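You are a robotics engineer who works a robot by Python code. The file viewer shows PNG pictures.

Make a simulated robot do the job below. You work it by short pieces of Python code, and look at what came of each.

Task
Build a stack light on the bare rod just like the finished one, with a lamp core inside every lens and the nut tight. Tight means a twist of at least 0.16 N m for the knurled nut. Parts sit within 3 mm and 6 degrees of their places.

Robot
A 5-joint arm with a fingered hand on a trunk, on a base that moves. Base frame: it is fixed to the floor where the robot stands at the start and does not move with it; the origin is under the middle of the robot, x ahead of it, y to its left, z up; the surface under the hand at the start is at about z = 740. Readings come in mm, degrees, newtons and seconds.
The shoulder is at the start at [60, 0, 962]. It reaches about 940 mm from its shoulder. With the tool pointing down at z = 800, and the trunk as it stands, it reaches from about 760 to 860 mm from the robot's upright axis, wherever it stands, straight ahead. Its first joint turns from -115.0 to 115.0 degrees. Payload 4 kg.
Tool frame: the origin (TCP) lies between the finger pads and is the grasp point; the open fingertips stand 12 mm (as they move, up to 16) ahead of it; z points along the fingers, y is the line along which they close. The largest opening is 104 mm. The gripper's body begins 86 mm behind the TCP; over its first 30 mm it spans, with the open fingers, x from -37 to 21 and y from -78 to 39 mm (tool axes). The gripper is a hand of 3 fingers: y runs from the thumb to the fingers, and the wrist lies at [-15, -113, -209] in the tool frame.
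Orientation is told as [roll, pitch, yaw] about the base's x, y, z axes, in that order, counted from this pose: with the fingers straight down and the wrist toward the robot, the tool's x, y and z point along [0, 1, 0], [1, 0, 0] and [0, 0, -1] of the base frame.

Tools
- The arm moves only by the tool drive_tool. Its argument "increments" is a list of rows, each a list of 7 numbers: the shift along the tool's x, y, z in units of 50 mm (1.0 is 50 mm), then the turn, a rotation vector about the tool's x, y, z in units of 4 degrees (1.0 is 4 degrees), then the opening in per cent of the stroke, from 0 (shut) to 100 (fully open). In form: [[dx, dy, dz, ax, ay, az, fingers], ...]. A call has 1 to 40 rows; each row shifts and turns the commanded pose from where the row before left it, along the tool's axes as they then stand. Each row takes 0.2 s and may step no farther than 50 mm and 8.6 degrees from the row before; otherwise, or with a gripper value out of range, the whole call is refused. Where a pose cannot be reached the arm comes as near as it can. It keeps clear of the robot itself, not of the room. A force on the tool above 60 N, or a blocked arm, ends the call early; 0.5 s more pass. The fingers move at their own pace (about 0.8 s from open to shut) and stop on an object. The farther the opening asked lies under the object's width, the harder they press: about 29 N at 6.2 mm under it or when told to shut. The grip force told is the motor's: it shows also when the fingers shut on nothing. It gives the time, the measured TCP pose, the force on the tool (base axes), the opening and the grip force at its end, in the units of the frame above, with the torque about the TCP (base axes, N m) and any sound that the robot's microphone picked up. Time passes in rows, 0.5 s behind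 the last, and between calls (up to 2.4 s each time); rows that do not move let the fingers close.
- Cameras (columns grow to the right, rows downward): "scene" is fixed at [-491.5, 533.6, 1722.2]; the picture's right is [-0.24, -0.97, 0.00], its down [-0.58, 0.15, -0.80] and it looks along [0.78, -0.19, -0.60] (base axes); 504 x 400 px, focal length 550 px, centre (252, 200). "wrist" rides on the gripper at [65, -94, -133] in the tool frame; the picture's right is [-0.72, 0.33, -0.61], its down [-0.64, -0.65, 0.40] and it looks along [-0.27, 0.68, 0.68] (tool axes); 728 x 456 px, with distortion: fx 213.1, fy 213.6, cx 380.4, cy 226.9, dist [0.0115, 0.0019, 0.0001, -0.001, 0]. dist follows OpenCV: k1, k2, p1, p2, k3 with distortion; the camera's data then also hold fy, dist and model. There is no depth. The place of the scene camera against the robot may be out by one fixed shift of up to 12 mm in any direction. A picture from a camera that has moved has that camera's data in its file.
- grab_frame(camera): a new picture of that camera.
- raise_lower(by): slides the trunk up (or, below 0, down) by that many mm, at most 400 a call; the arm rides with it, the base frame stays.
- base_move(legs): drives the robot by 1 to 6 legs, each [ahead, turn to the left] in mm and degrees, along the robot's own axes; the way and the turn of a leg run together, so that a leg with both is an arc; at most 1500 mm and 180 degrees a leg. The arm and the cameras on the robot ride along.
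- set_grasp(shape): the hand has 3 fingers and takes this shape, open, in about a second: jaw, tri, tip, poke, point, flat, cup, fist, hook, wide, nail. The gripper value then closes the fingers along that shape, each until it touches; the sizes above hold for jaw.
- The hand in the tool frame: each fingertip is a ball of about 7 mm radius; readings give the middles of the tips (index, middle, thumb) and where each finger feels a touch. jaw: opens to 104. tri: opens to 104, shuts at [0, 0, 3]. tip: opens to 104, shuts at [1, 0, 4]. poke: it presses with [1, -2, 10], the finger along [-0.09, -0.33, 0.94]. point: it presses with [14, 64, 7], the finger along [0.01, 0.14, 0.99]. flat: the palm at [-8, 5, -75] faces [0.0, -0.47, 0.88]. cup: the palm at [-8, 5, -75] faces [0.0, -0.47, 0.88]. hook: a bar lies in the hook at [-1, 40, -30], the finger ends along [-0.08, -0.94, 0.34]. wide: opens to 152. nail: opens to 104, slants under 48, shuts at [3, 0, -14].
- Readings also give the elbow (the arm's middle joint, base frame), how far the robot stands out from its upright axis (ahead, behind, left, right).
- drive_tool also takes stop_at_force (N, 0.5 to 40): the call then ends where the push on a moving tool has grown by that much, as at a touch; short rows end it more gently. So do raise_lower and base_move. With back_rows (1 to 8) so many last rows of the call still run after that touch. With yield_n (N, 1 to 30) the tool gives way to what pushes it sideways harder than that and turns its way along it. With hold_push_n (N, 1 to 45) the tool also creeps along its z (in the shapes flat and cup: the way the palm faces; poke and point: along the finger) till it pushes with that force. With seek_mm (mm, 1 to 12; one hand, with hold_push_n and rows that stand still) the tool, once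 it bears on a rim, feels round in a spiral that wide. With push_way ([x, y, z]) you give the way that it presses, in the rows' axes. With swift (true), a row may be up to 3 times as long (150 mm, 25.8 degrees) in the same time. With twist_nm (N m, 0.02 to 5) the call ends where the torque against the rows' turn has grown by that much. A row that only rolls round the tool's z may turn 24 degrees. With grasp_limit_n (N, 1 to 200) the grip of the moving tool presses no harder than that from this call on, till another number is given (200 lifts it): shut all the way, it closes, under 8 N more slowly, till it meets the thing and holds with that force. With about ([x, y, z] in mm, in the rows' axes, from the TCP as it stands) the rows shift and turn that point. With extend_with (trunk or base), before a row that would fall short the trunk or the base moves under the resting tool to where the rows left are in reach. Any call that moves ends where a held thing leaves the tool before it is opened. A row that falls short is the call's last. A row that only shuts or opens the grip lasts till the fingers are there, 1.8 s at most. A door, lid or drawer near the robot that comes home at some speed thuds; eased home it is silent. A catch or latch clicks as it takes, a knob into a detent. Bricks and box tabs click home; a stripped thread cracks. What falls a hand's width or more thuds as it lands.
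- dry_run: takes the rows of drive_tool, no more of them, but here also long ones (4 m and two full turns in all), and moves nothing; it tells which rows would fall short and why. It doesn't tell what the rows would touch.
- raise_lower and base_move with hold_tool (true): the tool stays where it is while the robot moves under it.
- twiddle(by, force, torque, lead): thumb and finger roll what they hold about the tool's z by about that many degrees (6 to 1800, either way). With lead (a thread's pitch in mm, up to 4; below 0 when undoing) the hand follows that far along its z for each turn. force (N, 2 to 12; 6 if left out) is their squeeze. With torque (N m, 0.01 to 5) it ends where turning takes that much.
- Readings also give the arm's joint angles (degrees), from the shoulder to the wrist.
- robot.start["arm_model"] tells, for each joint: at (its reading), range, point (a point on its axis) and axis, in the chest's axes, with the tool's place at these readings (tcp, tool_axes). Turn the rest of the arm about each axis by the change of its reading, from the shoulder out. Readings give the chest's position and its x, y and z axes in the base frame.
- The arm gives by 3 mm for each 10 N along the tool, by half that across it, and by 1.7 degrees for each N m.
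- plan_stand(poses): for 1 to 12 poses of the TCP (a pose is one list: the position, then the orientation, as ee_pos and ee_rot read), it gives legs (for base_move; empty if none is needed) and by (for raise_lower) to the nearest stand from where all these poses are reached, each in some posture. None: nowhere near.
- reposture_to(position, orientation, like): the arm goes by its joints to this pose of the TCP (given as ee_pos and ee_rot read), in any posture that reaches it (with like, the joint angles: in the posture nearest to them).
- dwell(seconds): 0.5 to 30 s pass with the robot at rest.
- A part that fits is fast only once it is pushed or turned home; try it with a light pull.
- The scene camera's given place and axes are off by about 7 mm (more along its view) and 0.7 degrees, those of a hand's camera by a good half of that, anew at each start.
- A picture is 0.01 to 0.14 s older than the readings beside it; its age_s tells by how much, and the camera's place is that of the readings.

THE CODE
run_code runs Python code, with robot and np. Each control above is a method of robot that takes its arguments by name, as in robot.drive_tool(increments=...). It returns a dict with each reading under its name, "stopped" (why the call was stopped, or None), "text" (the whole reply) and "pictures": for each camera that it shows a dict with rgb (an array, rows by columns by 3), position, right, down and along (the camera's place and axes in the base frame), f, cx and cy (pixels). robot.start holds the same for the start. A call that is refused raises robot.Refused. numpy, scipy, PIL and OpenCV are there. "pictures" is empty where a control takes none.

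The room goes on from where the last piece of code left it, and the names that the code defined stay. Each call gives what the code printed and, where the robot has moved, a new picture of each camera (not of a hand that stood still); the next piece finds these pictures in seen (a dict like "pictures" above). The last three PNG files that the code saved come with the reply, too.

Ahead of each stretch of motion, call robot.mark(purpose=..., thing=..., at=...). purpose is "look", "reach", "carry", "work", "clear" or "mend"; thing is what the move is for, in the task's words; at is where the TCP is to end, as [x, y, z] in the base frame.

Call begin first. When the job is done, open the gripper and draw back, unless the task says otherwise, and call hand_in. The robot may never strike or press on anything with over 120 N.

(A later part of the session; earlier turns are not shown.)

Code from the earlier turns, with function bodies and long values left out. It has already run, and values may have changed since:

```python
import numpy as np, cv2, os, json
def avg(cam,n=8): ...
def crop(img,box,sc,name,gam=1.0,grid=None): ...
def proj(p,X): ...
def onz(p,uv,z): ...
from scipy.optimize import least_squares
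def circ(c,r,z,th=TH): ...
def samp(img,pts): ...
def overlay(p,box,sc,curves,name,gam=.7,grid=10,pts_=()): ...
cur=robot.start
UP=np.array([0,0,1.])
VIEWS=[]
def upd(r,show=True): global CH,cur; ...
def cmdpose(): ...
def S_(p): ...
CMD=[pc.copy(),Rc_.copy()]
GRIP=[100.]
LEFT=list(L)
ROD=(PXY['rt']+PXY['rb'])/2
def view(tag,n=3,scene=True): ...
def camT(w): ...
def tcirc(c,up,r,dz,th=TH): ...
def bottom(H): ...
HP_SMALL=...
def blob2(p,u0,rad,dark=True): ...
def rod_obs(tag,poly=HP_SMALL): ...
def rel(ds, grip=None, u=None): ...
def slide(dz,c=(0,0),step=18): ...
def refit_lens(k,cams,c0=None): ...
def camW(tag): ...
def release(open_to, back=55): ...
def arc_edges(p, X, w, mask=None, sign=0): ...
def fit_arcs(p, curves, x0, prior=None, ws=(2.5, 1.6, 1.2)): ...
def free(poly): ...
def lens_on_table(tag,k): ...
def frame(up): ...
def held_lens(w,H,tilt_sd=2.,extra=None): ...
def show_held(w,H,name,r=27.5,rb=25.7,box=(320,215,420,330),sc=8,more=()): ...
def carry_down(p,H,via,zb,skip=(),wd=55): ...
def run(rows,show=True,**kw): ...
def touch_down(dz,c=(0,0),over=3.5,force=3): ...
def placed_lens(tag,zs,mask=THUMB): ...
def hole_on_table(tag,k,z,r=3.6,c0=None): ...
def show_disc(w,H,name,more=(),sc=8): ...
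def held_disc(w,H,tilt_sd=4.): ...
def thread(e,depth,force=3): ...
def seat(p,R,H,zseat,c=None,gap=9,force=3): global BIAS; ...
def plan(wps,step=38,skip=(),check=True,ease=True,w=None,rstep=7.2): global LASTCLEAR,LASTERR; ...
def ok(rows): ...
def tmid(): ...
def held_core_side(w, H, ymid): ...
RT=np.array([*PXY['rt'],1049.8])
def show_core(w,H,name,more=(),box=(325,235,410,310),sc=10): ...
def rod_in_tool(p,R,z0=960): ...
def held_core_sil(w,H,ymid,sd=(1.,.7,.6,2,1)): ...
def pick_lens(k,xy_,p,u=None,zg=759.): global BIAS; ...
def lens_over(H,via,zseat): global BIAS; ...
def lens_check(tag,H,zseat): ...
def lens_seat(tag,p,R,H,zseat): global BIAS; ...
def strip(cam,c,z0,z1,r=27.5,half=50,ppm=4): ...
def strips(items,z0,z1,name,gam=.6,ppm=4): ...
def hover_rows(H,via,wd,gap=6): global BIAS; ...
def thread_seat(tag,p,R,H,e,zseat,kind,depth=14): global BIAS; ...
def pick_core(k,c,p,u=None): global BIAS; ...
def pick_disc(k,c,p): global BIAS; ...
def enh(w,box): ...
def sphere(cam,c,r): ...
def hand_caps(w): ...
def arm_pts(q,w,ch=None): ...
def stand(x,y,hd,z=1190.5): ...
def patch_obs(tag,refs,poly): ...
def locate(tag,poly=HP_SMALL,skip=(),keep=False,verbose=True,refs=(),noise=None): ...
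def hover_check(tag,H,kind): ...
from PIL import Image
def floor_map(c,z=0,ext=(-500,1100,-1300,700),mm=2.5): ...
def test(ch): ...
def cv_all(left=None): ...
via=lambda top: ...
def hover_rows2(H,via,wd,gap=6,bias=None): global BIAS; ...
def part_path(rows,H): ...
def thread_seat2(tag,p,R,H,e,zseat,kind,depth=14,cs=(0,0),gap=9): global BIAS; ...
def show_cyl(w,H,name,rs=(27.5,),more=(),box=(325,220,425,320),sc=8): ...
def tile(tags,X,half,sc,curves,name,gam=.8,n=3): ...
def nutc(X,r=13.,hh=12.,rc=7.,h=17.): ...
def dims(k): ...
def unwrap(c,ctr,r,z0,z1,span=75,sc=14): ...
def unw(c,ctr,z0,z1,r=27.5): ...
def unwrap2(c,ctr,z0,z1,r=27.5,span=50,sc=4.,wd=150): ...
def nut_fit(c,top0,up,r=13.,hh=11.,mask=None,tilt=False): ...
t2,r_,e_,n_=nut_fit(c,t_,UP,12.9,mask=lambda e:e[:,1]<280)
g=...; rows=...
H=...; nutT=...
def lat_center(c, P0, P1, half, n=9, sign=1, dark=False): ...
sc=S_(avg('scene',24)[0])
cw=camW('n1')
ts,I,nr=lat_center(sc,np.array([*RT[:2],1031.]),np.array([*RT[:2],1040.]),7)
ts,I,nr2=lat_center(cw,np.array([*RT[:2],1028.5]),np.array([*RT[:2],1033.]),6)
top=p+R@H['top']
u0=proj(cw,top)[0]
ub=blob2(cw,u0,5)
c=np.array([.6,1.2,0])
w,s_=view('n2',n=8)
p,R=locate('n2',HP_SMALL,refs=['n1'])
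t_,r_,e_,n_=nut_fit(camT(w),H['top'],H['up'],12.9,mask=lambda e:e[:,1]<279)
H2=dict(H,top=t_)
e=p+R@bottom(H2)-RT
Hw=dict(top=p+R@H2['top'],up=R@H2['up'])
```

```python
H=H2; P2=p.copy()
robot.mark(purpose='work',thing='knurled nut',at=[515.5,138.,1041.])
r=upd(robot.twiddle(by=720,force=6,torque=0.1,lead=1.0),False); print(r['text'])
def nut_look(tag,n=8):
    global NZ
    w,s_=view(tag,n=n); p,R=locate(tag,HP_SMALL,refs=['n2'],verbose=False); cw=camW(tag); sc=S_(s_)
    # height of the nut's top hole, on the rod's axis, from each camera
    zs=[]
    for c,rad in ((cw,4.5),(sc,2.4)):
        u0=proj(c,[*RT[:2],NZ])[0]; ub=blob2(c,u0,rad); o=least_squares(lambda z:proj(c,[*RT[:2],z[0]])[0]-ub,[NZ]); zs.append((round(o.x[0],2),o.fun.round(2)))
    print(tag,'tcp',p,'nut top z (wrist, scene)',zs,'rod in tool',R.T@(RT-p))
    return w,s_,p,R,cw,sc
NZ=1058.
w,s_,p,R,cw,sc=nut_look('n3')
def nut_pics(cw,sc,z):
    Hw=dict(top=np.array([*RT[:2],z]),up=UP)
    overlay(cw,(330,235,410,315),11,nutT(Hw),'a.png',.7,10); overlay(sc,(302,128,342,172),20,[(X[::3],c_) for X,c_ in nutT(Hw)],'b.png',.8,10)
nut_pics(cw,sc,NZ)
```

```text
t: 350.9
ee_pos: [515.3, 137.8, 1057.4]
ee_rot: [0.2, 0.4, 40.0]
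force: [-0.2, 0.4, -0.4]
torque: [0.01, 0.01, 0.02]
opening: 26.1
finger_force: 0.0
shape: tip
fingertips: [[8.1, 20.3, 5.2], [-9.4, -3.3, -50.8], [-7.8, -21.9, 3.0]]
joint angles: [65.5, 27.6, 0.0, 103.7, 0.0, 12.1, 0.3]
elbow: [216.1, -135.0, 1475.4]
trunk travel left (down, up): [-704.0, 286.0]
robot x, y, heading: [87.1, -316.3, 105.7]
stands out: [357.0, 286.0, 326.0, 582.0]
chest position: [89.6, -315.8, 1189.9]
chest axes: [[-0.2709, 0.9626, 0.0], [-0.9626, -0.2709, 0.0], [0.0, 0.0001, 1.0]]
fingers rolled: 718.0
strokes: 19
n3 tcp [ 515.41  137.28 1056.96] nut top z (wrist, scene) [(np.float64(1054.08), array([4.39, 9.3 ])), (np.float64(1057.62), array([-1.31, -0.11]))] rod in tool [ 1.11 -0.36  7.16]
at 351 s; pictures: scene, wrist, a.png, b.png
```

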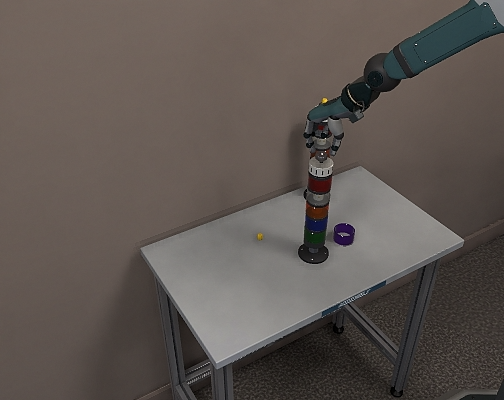

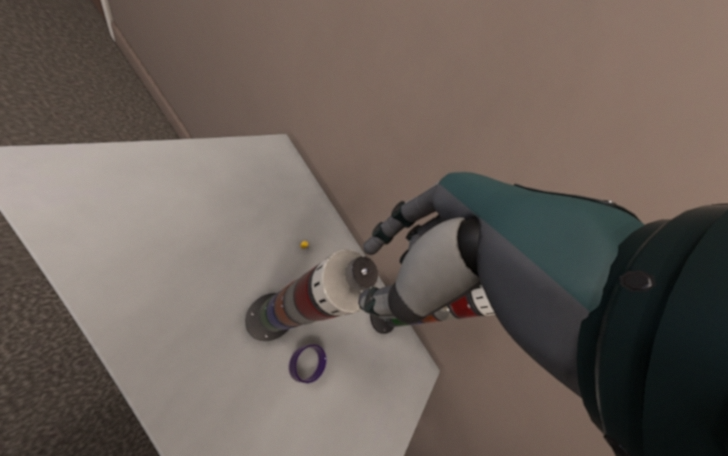

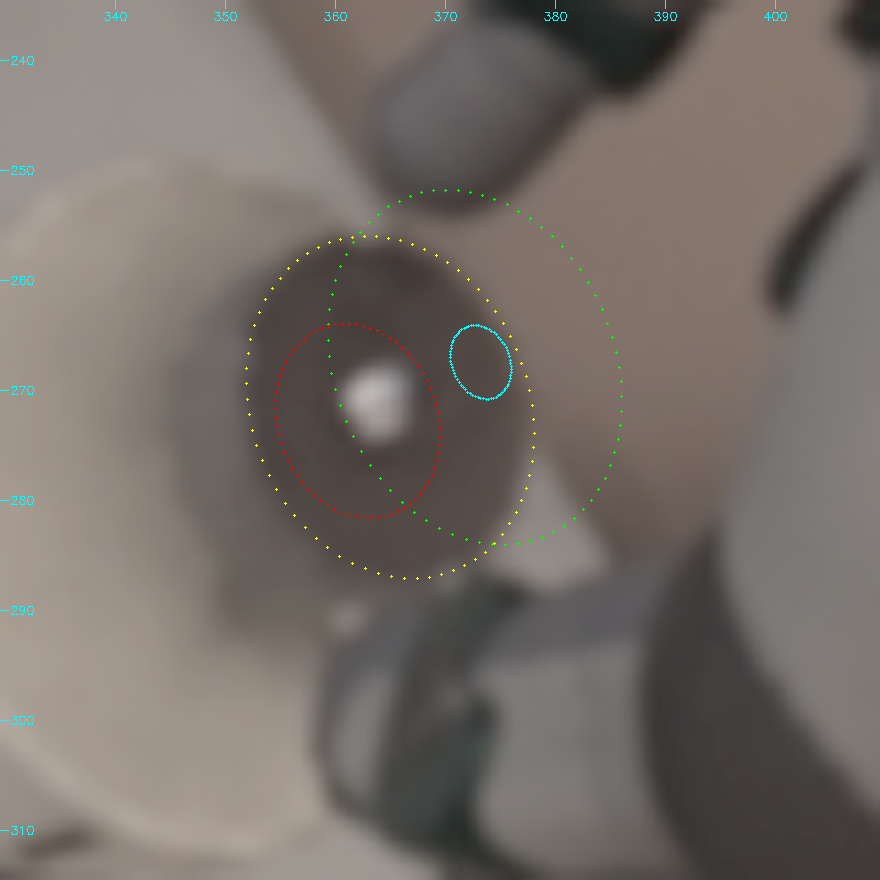

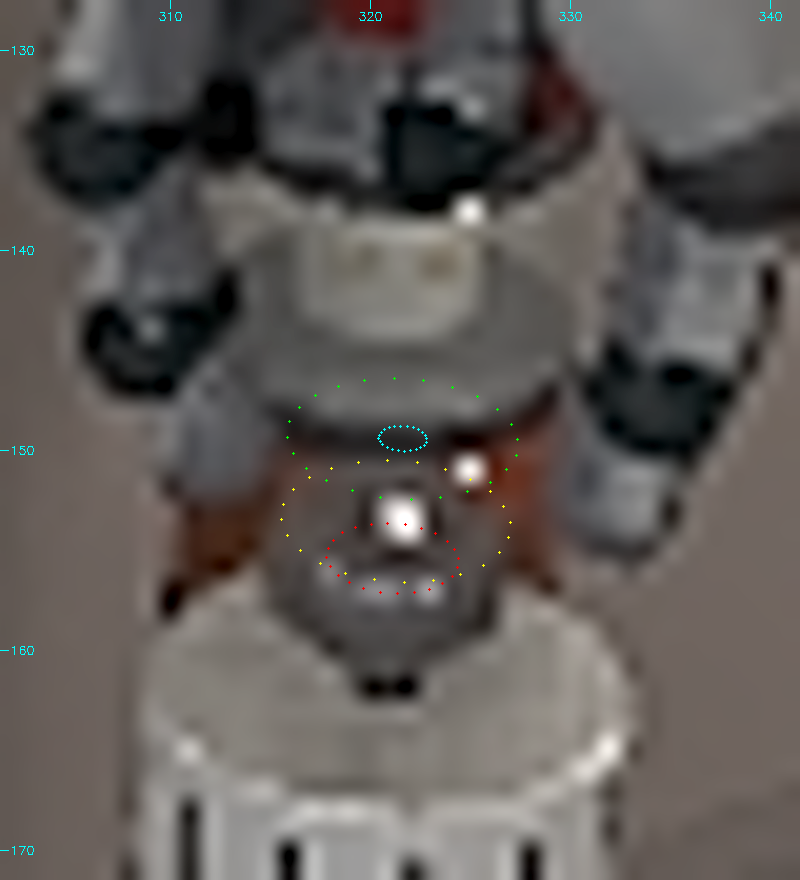

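```python
def nut_z(tag,z0,mask=None):
    c=camW(tag)
    def cv_(x):
        T=circ(x[:2],x[3],x[2]); return [(T,(lambda i,e:np.ones(len(i),bool)) if mask is None else (lambda i,e:mask(e)),0)]
    x,e,n=fit_arcs(c,cv_,[*RT[:2],z0,12.9],lambda x:np.r_[(x[:2]-RT[:2])/.1,(x[3]-12.9)/.2],ws=(2.5,1.5,1.2))
    return x,e,n
x,e_,n_=nut_z('n3',1046.); print(x,e_,n_); NZ=x[2]
Hw=dict(top=x[:3],up=UP)
overlay(cw,(325,235,405,315),11,nutT(Hw)+[(circ(RT[:2],2.7,RT[2]),(255,0,255)),(circ(ROD,27.5,1026),(255,255,255))],'a.png',.7,10); overlay(sc,(302,135,342,179),20,[(X[::3],c_) for X,c_ in nutT(Hw)]+[(circ(ROD,27.5,1026),(255,0,255))],'b.png',.8,10)
```

```text
[ 514.36  138.01 1046.15   13.04] 0.2036432766571448 [68]
at 351 s; pictures: a.png, b.png
```

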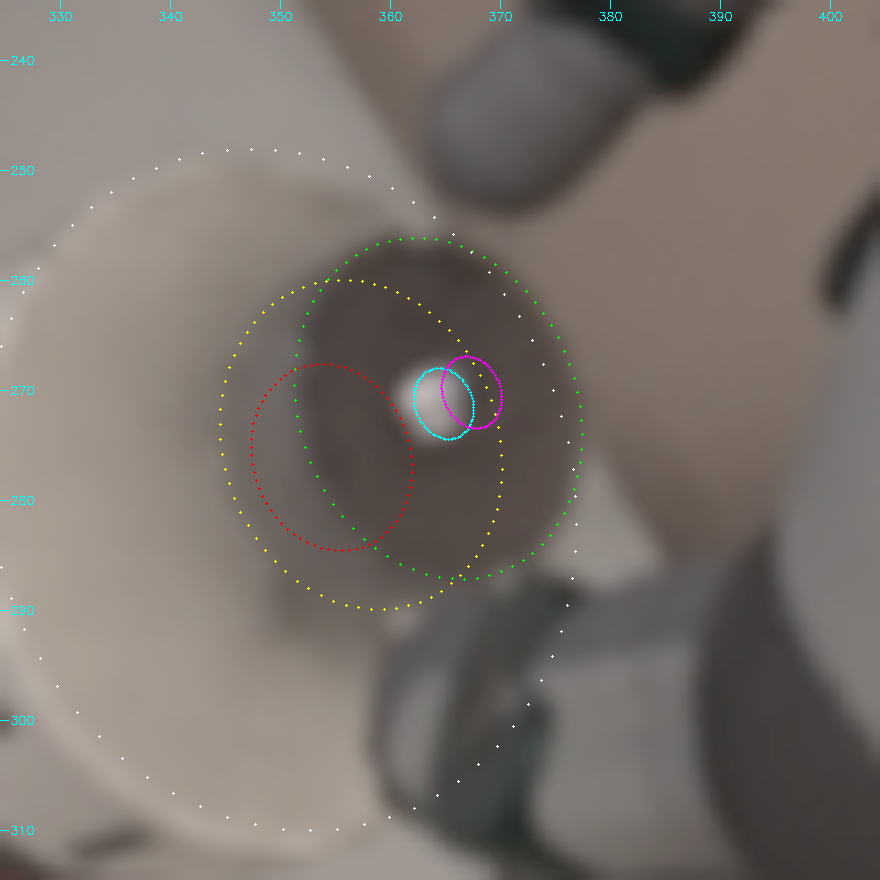

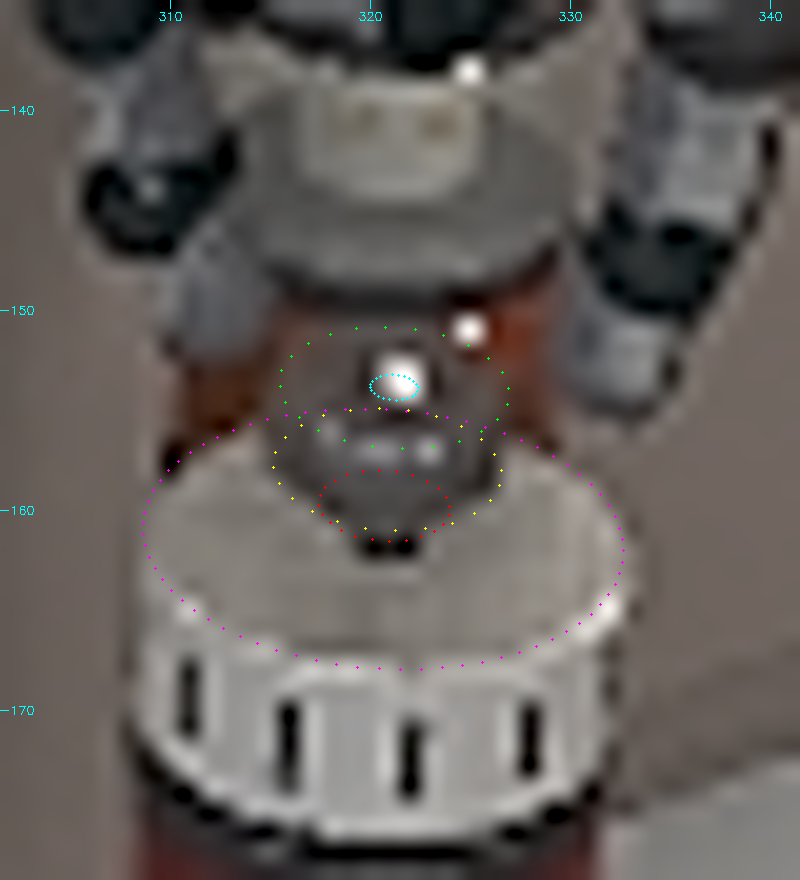

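```python
CMD[0],CMD[1]=cmdpose(); GRIP[0]=34; print(CMD[0],CMD[0]-p); BIAS=CMD[0]-p
g=np.array([*(RT[:2]-R[:2,0]*.3+R[:2,1]*.2),NZ-5.7+3.8]); d=g-p; print(d)
robot.mark(purpose='reach',thing='knurled nut',at=[float(v) for v in g])
run(rel([[d[0]*a,d[1]*a,d[2]*b] for a,b in ((.5,.05),(1,.25),(1,.55),(1,.85),(1,1))],grip=34),stop_at_force=4)
w,s_=view('n4',n=6); p,R=locate('n4',HP_SMALL,refs=['n2']); print(p,CMD[0]-p,'rod in tool',R.T@(RT-p),cur['fingertips'])
x,e_,n_=nut_z('n4',NZ,lambda e:e[:,1]<279); print(x,e_,n_,'nut top in tool',R.T@(x[:3]-p))
overlay(camW('n4'),(330,235,410,315),11,nutT(dict(top=x[:3],up=UP)),'a.png',.7,10); crop(s_['rgb'],(302,135,342,179),20,'b.png',.8,10)
```

```text
[ 516.12  137.91 1057.49] [0.71 0.63 0.54]
[ -0.69   0.51 -12.71]
t 352.3 pos [514.8, 137.9, 1045.0] [0.2, 0.4, 40.0] F [-0.5, 0.6, -1.0] T [-0.01, 0.01, 0.02] open 35.6 ff 0.0 touch None    cmd-meas [ 0.63  0.51 -0.21]
  locate n4 d [-0.29 -0.03  0.19 -0.01  0.03  0.01] marks ['s1', 's2'] ['cap', 'c1', 'purple'] rod 0 rms 0.71
[ 514.3   138.05 1044.13] [1.12 0.37 0.66] rod in tool [-0.14 -0.09 -5.67] [[-0.1, 25.2, 4.7], [-9.0, -4.2, -47.0], [0.3, -26.2, 3.3]]
[ 514.37  137.97 1047.37   12.84] 0.16531405915561923 [50] nut top in tool [-0.08 -0.02 -3.24]
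at 352 s; pictures: scene, wrist, a.png, b.png
```

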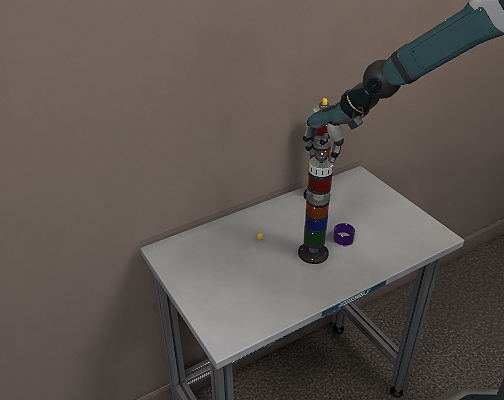

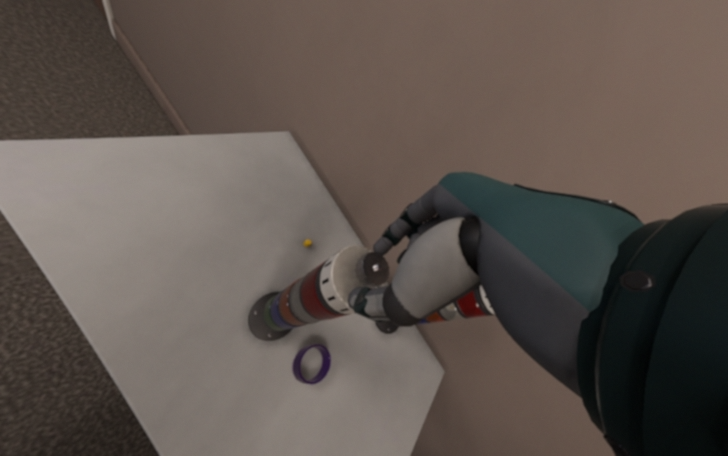

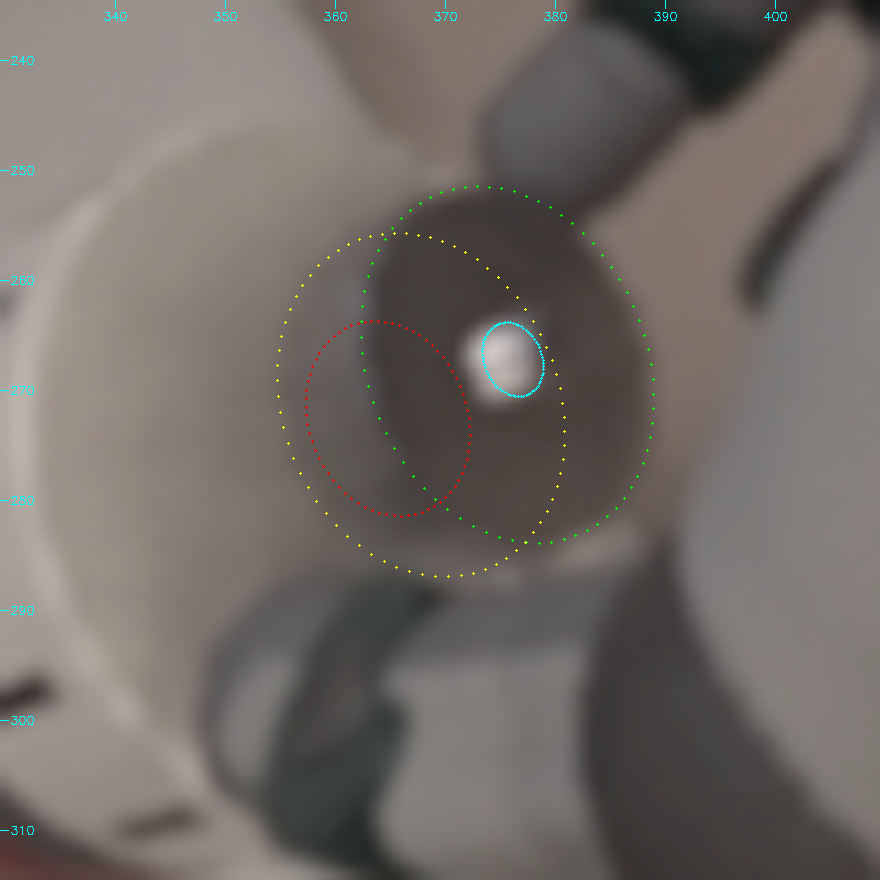

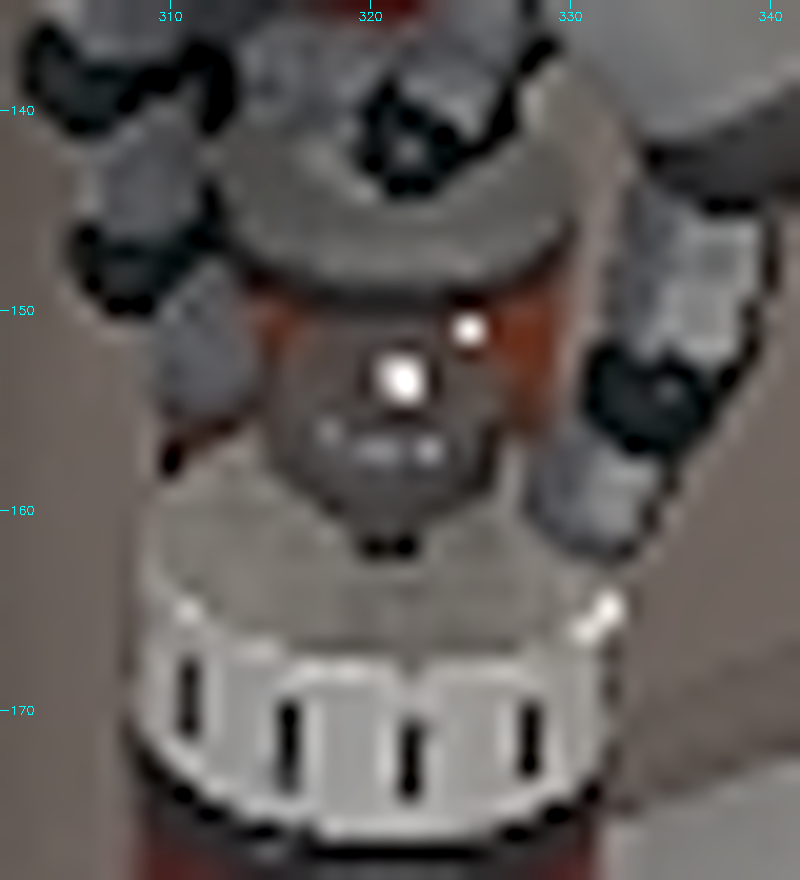

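```python
robot.mark(purpose='work',thing='knurled nut',at=[514.4,138.,1040.])
S4=VIEWS[-1]['S']
r=upd(robot.twiddle(by=720,force=6,torque=0.08,lead=1.0),False); print(r['text'])
def nut_state(tag):
    global NZ
    w,s_=view(tag,n=8); p,R=locate(tag,HP_SMALL,refs=['n2','n4'],verbose=False); print(p,'rod in tool',R.T@(RT-p))
    x,e_,n_=nut_z(tag,NZ,lambda e:e[:,1]<279); print(x,e_,n_,'nut top in tool',R.T@(x[:3]-p)); NZ=x[2]
    overlay(camW(tag),(330,235,410,315),11,nutT(dict(top=x[:3],up=UP)),'a.png',.7,10)
    a=crop(S4['rgb'],(305,140,337,176),20,None,.8,10); b=crop(s_['rgb'],(305,140,337,176),20,None,.8,10); Image.fromarray(np.hstack([a,b])).save('b.png')
    return w,s_,p,R
NZ=1044.6
w,s_,p,R=nut_state('n5')
```

```text
t: 390.5
ee_pos: [513.1, 137.2, 1043.1]
ee_rot: [0.2, 0.4, 40.0]
force: [-0.1, 1.0, -0.4]
mean force: [0.82, 0.48, -0.01]
torque: [0.04, 0.01, 0.02]
opening: 28.7
finger_force: 0.0
shape: tip
fingertips: [[6.0, 22.7, 4.7], [-8.2, -3.4, -49.9], [-4.5, -22.0, 2.8]]
joint angles: [65.4, 29.0, 0.0, 104.3, 0.0, 10.1, 0.4]
elbow: [221.2, -131.1, 1470.3]
trunk travel left (down, up): [-704.0, 286.0]
robot x, y, heading: [87.1, -316.2, 105.7]
stands out: [358.0, 286.0, 326.0, 581.0]
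chest position: [89.7, -315.8, 1189.9]
chest axes: [[-0.2711, 0.9626, 0.0], [-0.9626, -0.2711, 0.0001], [0.0001, 0.0, 1.0]]
fingers rolled: 722.0
strokes: 18
[ 514.28  138.15 1042.75] rod in tool [-0.23 -0.14 -7.05]
[ 514.36  138.05 1044.62   12.91] 0.07768250100086428 [47] nut top in tool [-0.12 -0.01 -1.87]
at 390 s; pictures: scene, wrist, a.png, b.png
```

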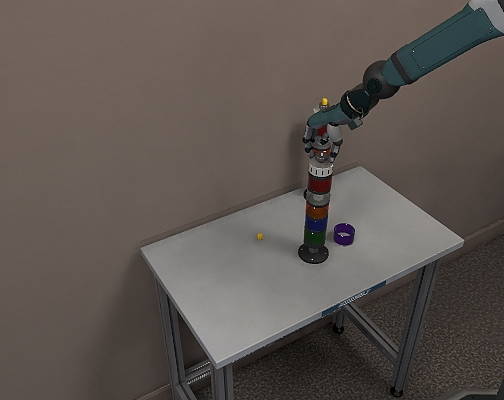

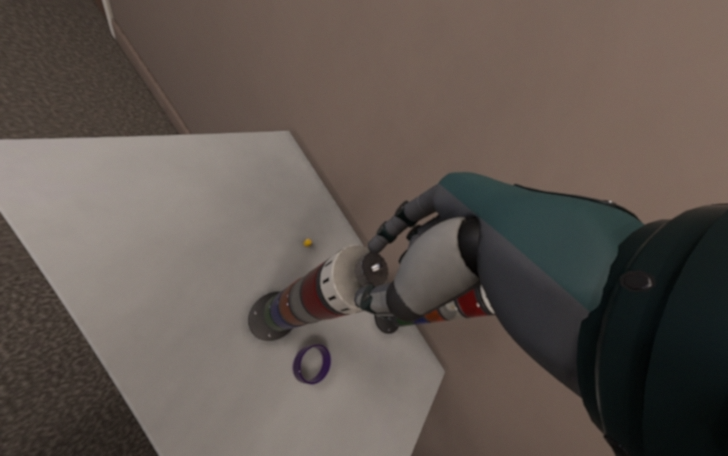

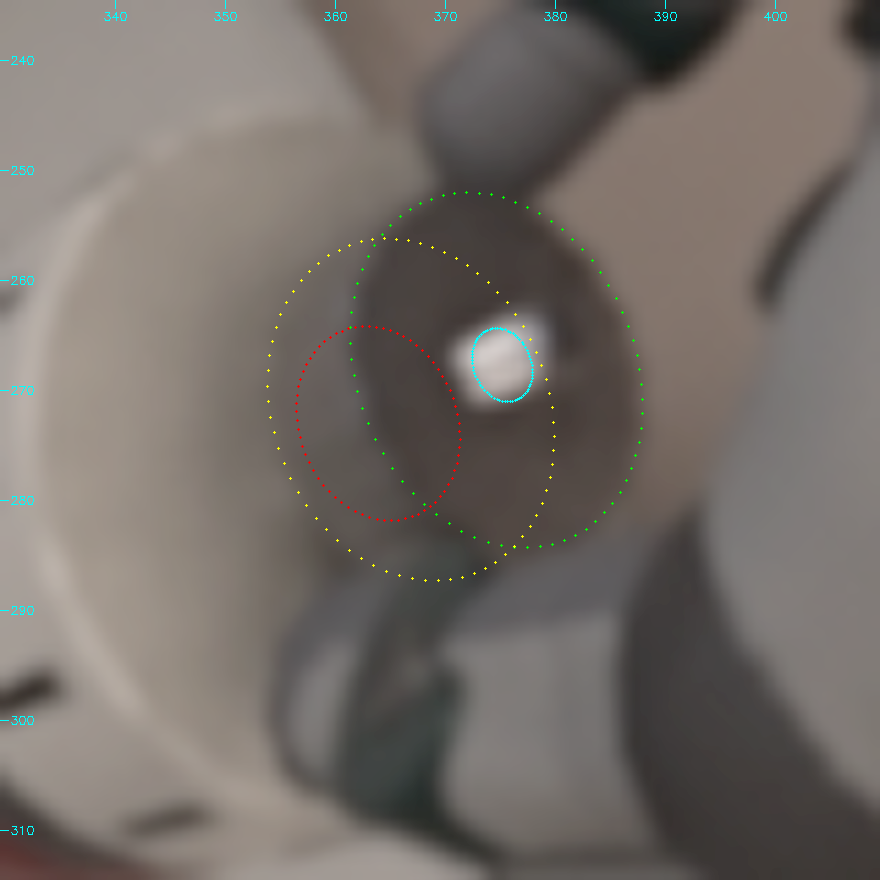

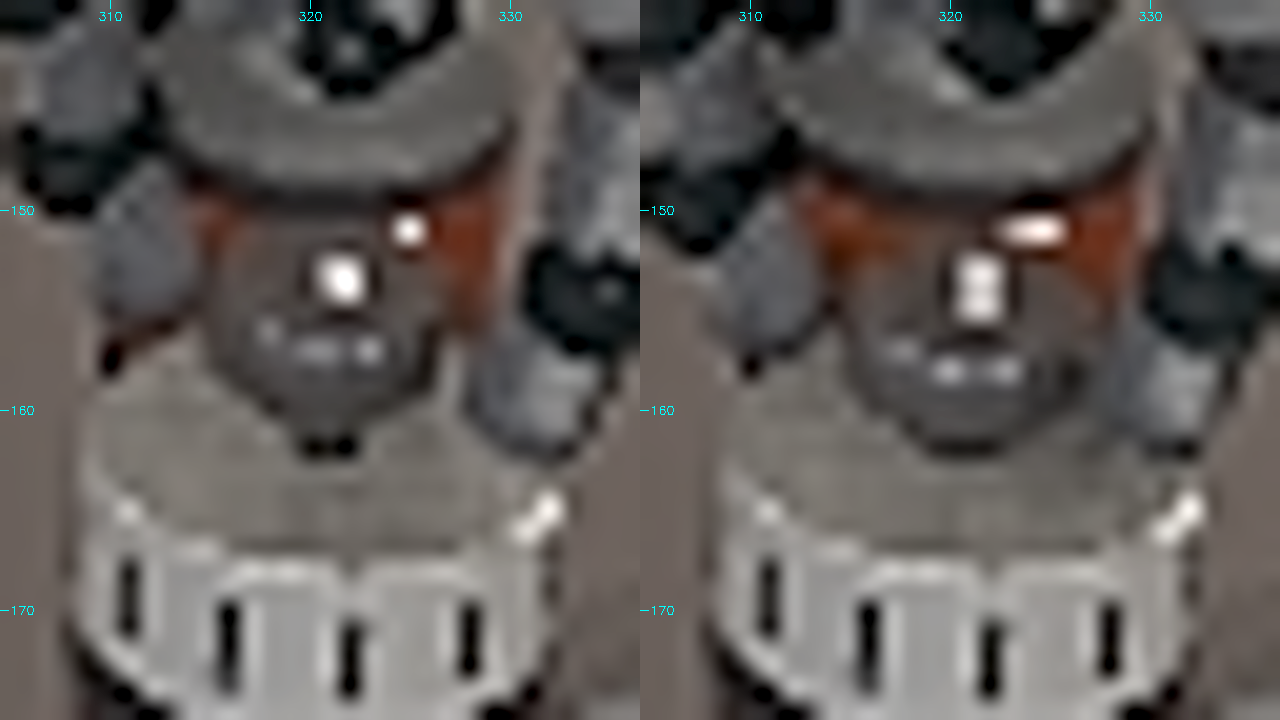

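```python
r=upd(robot.twiddle(by=1150,force=12,torque=0.12,lead=1.0),False); print(r['text']); print(r['stopped'])
NZ=1042.3
w,s_,p,R=nut_state('n6')
```

```text
t: 407.1
ee_pos: [513.8, 137.9, 1041.8]
ee_rot: [0.2, 0.4, 40.0]
force: [1.3, 0.4, 0.0]
mean force: [-0.24, -0.33, 0.0]
torque: [-0.01, -0.03, -0.01]
opening: 30.1
finger_force: 0.0
shape: tip
fingertips: [[0.7, 23.4, 4.1], [-7.8, -3.1, -50.8], [-0.3, -23.4, 3.0]]
joint angles: [65.4, 29.1, 0.0, 104.3, 0.0, 10.0, 0.4]
elbow: [223.9, -128.4, 1468.3]
trunk travel left (down, up): [-704.0, 286.0]
robot x, y, heading: [87.1, -316.2, 105.7]
stands out: [358.0, 286.0, 326.0, 581.0]
chest position: [89.6, -315.7, 1189.9]
chest axes: [[-0.2711, 0.9626, -0.0001], [-0.9626, -0.2711, 0.0], [0.0, 0.0001, 1.0]]
fingers rolled: 272.0
strokes: 7
stopped: the twist at the wrist rose to the torque asked for
the twist at the wrist rose to the torque asked for
[ 514.46  138.25 1041.77] rod in tool [-0.18 -0.35 -8.03]
[ 514.36  138.29 1043.86   12.81] 0.17839116891679593 [52] nut top in tool [ 0.1  -0.06 -2.09]
at 407 s; pictures: scene, wrist, a.png, b.png
```

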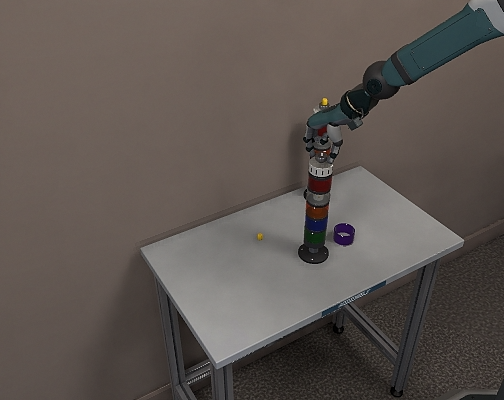

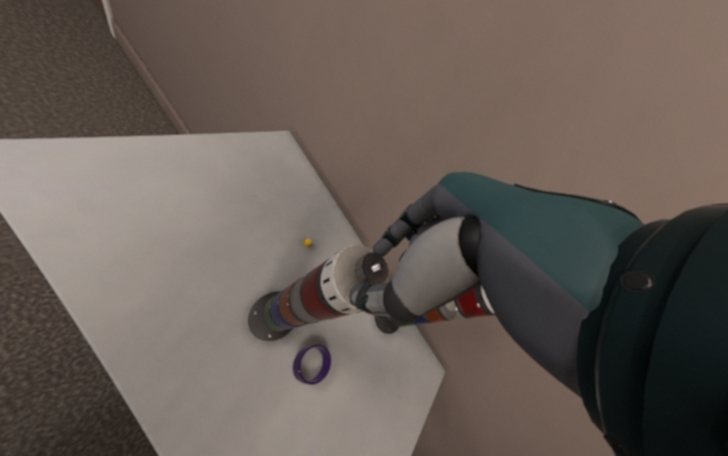

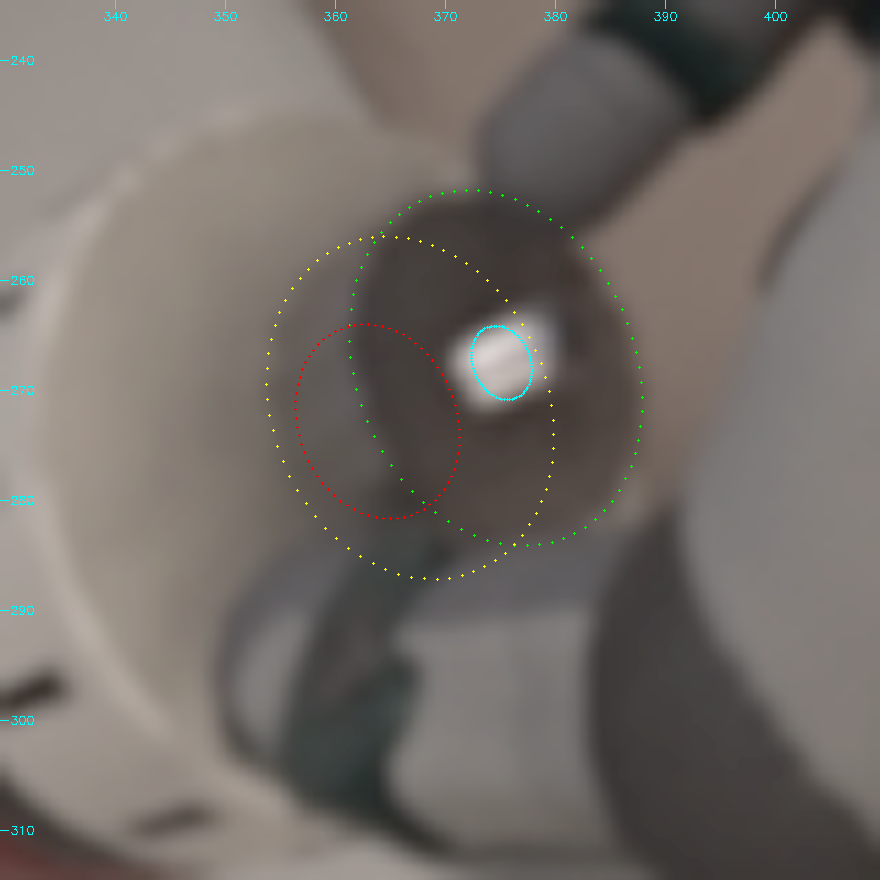

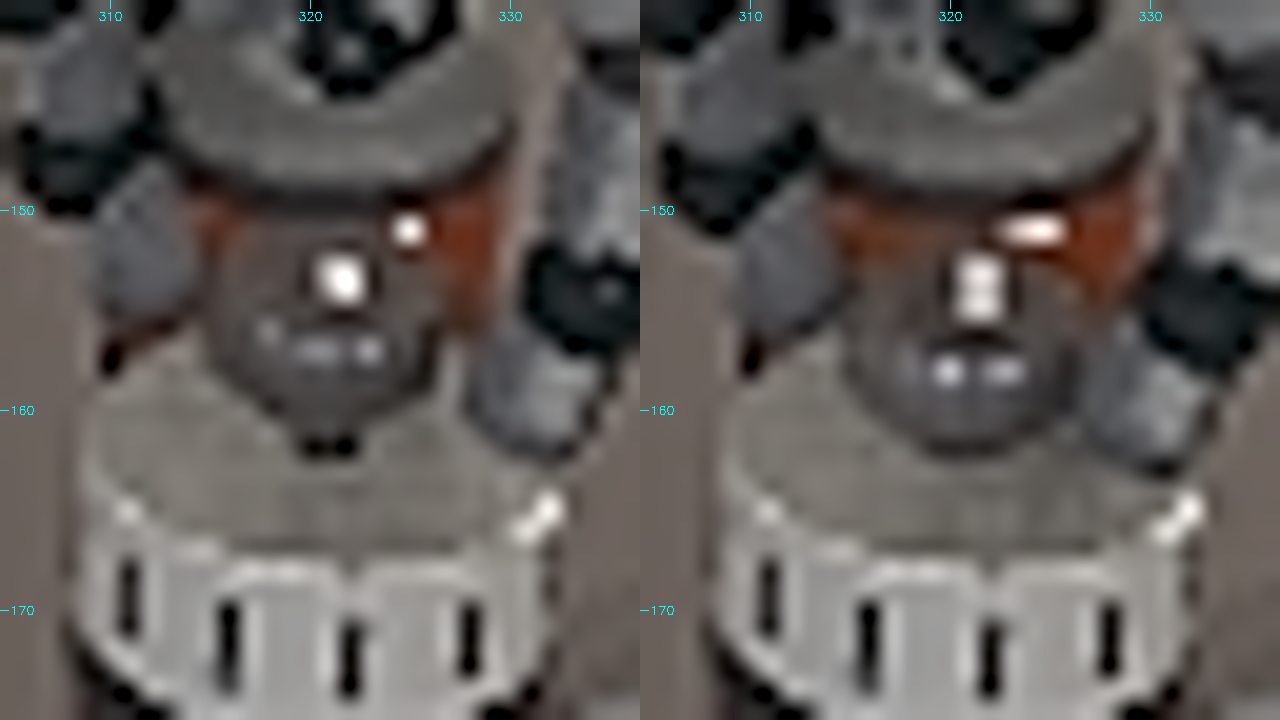

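```python
r=upd(robot.twiddle(by=200,force=12,torque=0.22,lead=1.0),False); print(r['text']); print(r['stopped'])
NZ=1043.3
w,s_,p,R=nut_state('n7')
```

```text
t: 427.9
ee_pos: [513.8, 137.7, 1041.3]
ee_rot: [0.2, 0.4, 40.0]
force: [0.5, 0.3, -0.8]
mean force: [0.88, 0.45, -0.04]
torque: [-0.02, -0.01, -0.02]
opening: 27.1
finger_force: 0.0
shape: tip
fingertips: [[6.9, 21.3, 4.8], [-9.2, -3.0, -50.8], [-7.9, -20.7, 3.1]]
joint angles: [65.4, 29.1, 0.0, 104.4, 0.0, 9.9, 0.4]
elbow: [223.9, -128.4, 1468.3]
trunk travel left (down, up): [-704.0, 286.0]
robot x, y, heading: [87.1, -316.2, 105.7]
stands out: [358.0, 286.0, 326.0, 581.0]
chest position: [89.6, -315.8, 1189.9]
chest axes: [[-0.2711, 0.9625, 0.0], [-0.9625, -0.2711, 0.0001], [0.0, 0.0, 1.0]]
fingers rolled: 200.0
strokes: 9
None
[ 514.54  138.19 1041.31] rod in tool [-0.08 -0.38 -8.48]
[ 514.36  138.12 1043.78   12.83] 0.179284253779291 [51] nut top in tool [ 0.07 -0.2  -2.47]
at 428 s; pictures: scene, wrist, a.png, b.png
```

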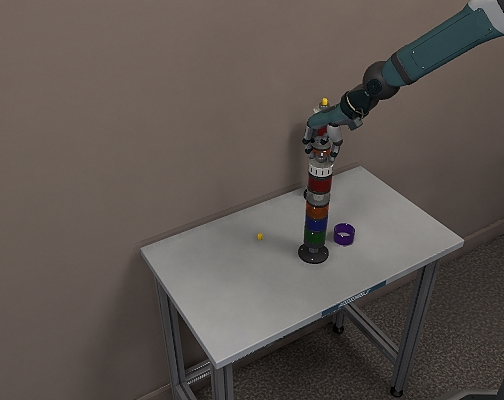

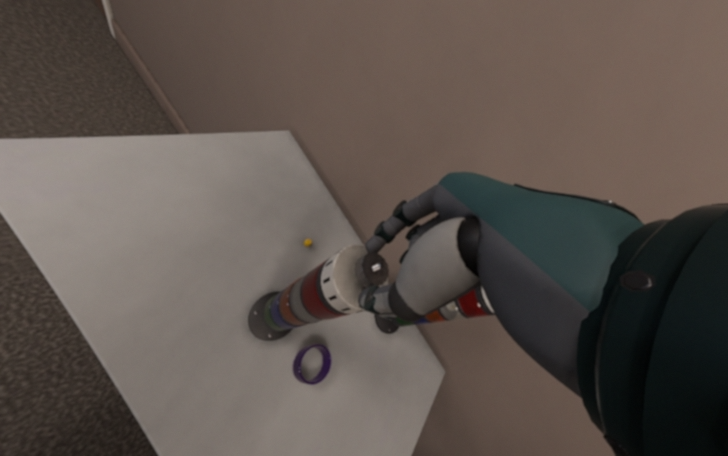

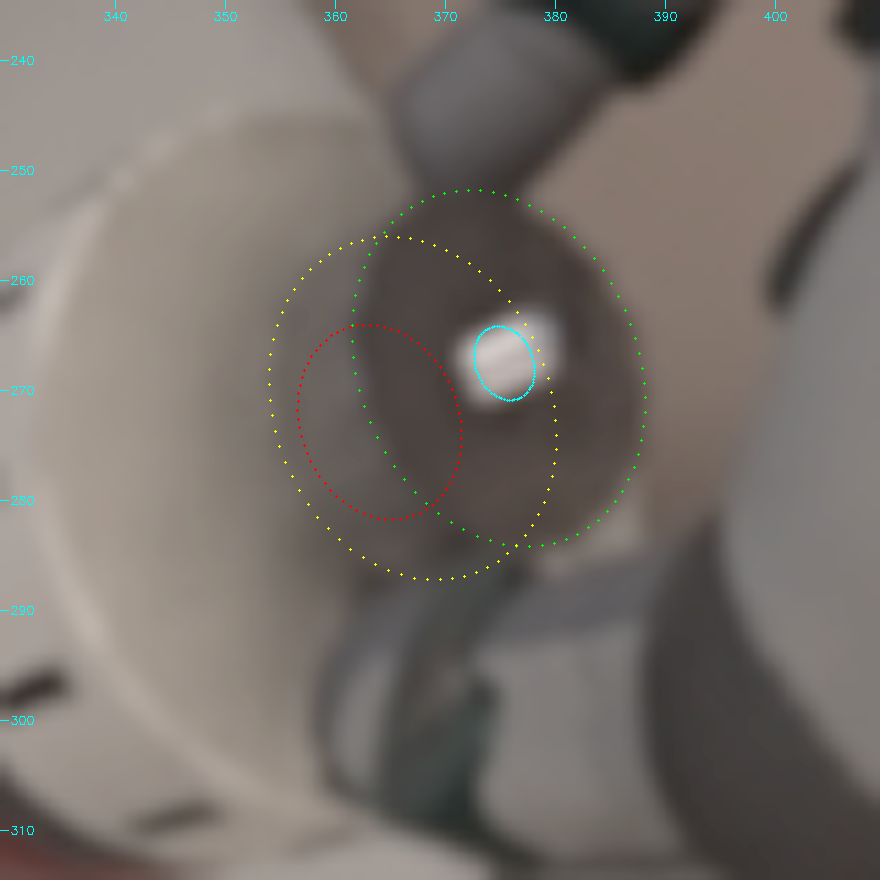

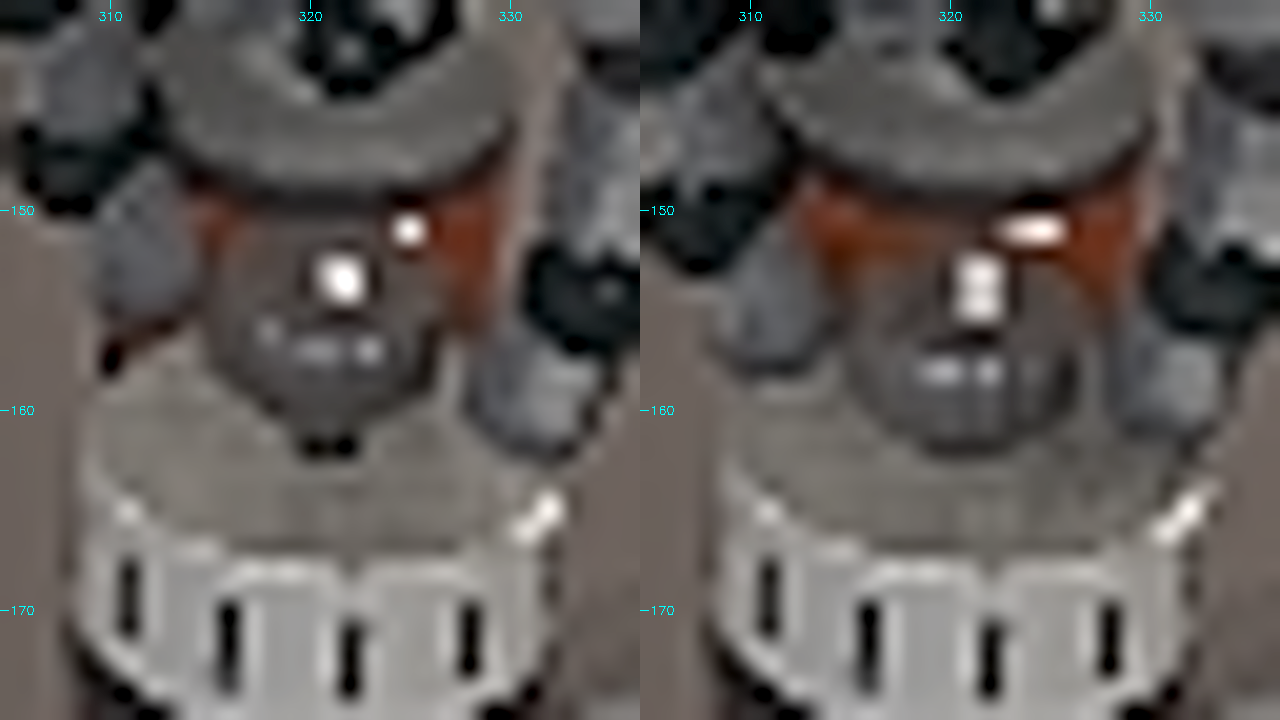

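```python
r=upd(robot.twiddle(by=120,force=12,torque=0.19,lead=1.0),False); print(r['text']); print(r['stopped'])
NZ=1043.3
w,s_,p,R=nut_state('n8')
V={v['tag']:v for v in VIEWS}
Image.fromarray(np.hstack([crop(V[t]['S']['rgb'],(311,148,331,166),20,None,.8,None) for t in ('n5','n6','n7','n8')])).save('c.png')
```

```text
t: 442.6
ee_pos: [515.0, 138.3, 1041.3]
ee_rot: [0.2, 0.4, 40.0]
force: [-0.5, 0.0, 0.0]
mean force: [0.44, 0.43, -0.07]
torque: [0.03, 0.01, 0.0]
opening: 28.1
finger_force: 0.1
shape: tip
fingertips: [[8.1, 21.5, 3.7], [-8.9, -4.2, -51.1], [-8.5, -20.3, 3.0]]
joint angles: [65.4, 29.1, 0.0, 104.4, 0.0, 9.9, 0.4]
elbow: [223.9, -128.4, 1468.3]
trunk travel left (down, up): [-704.0, 286.0]
robot x, y, heading: [87.1, -316.2, 105.7]
stands out: [358.0, 286.0, 326.0, 581.0]
chest position: [89.7, -315.8, 1189.9]
chest axes: [[-0.2711, 0.9626, 0.0], [-0.9626, -0.2711, 0.0001], [0.0001, 0.0, 1.0]]
fingers rolled: 120.0
strokes: 6
None
[ 514.52  138.33 1040.86] rod in tool [-0.2  -0.45 -8.93]
[ 514.36  138.27 1043.61   12.86] 0.15673377100561553 [49] nut top in tool [ 0.07 -0.17 -2.75]
at 443 s; pictures: scene, wrist, a.png, b.png, c.png
```

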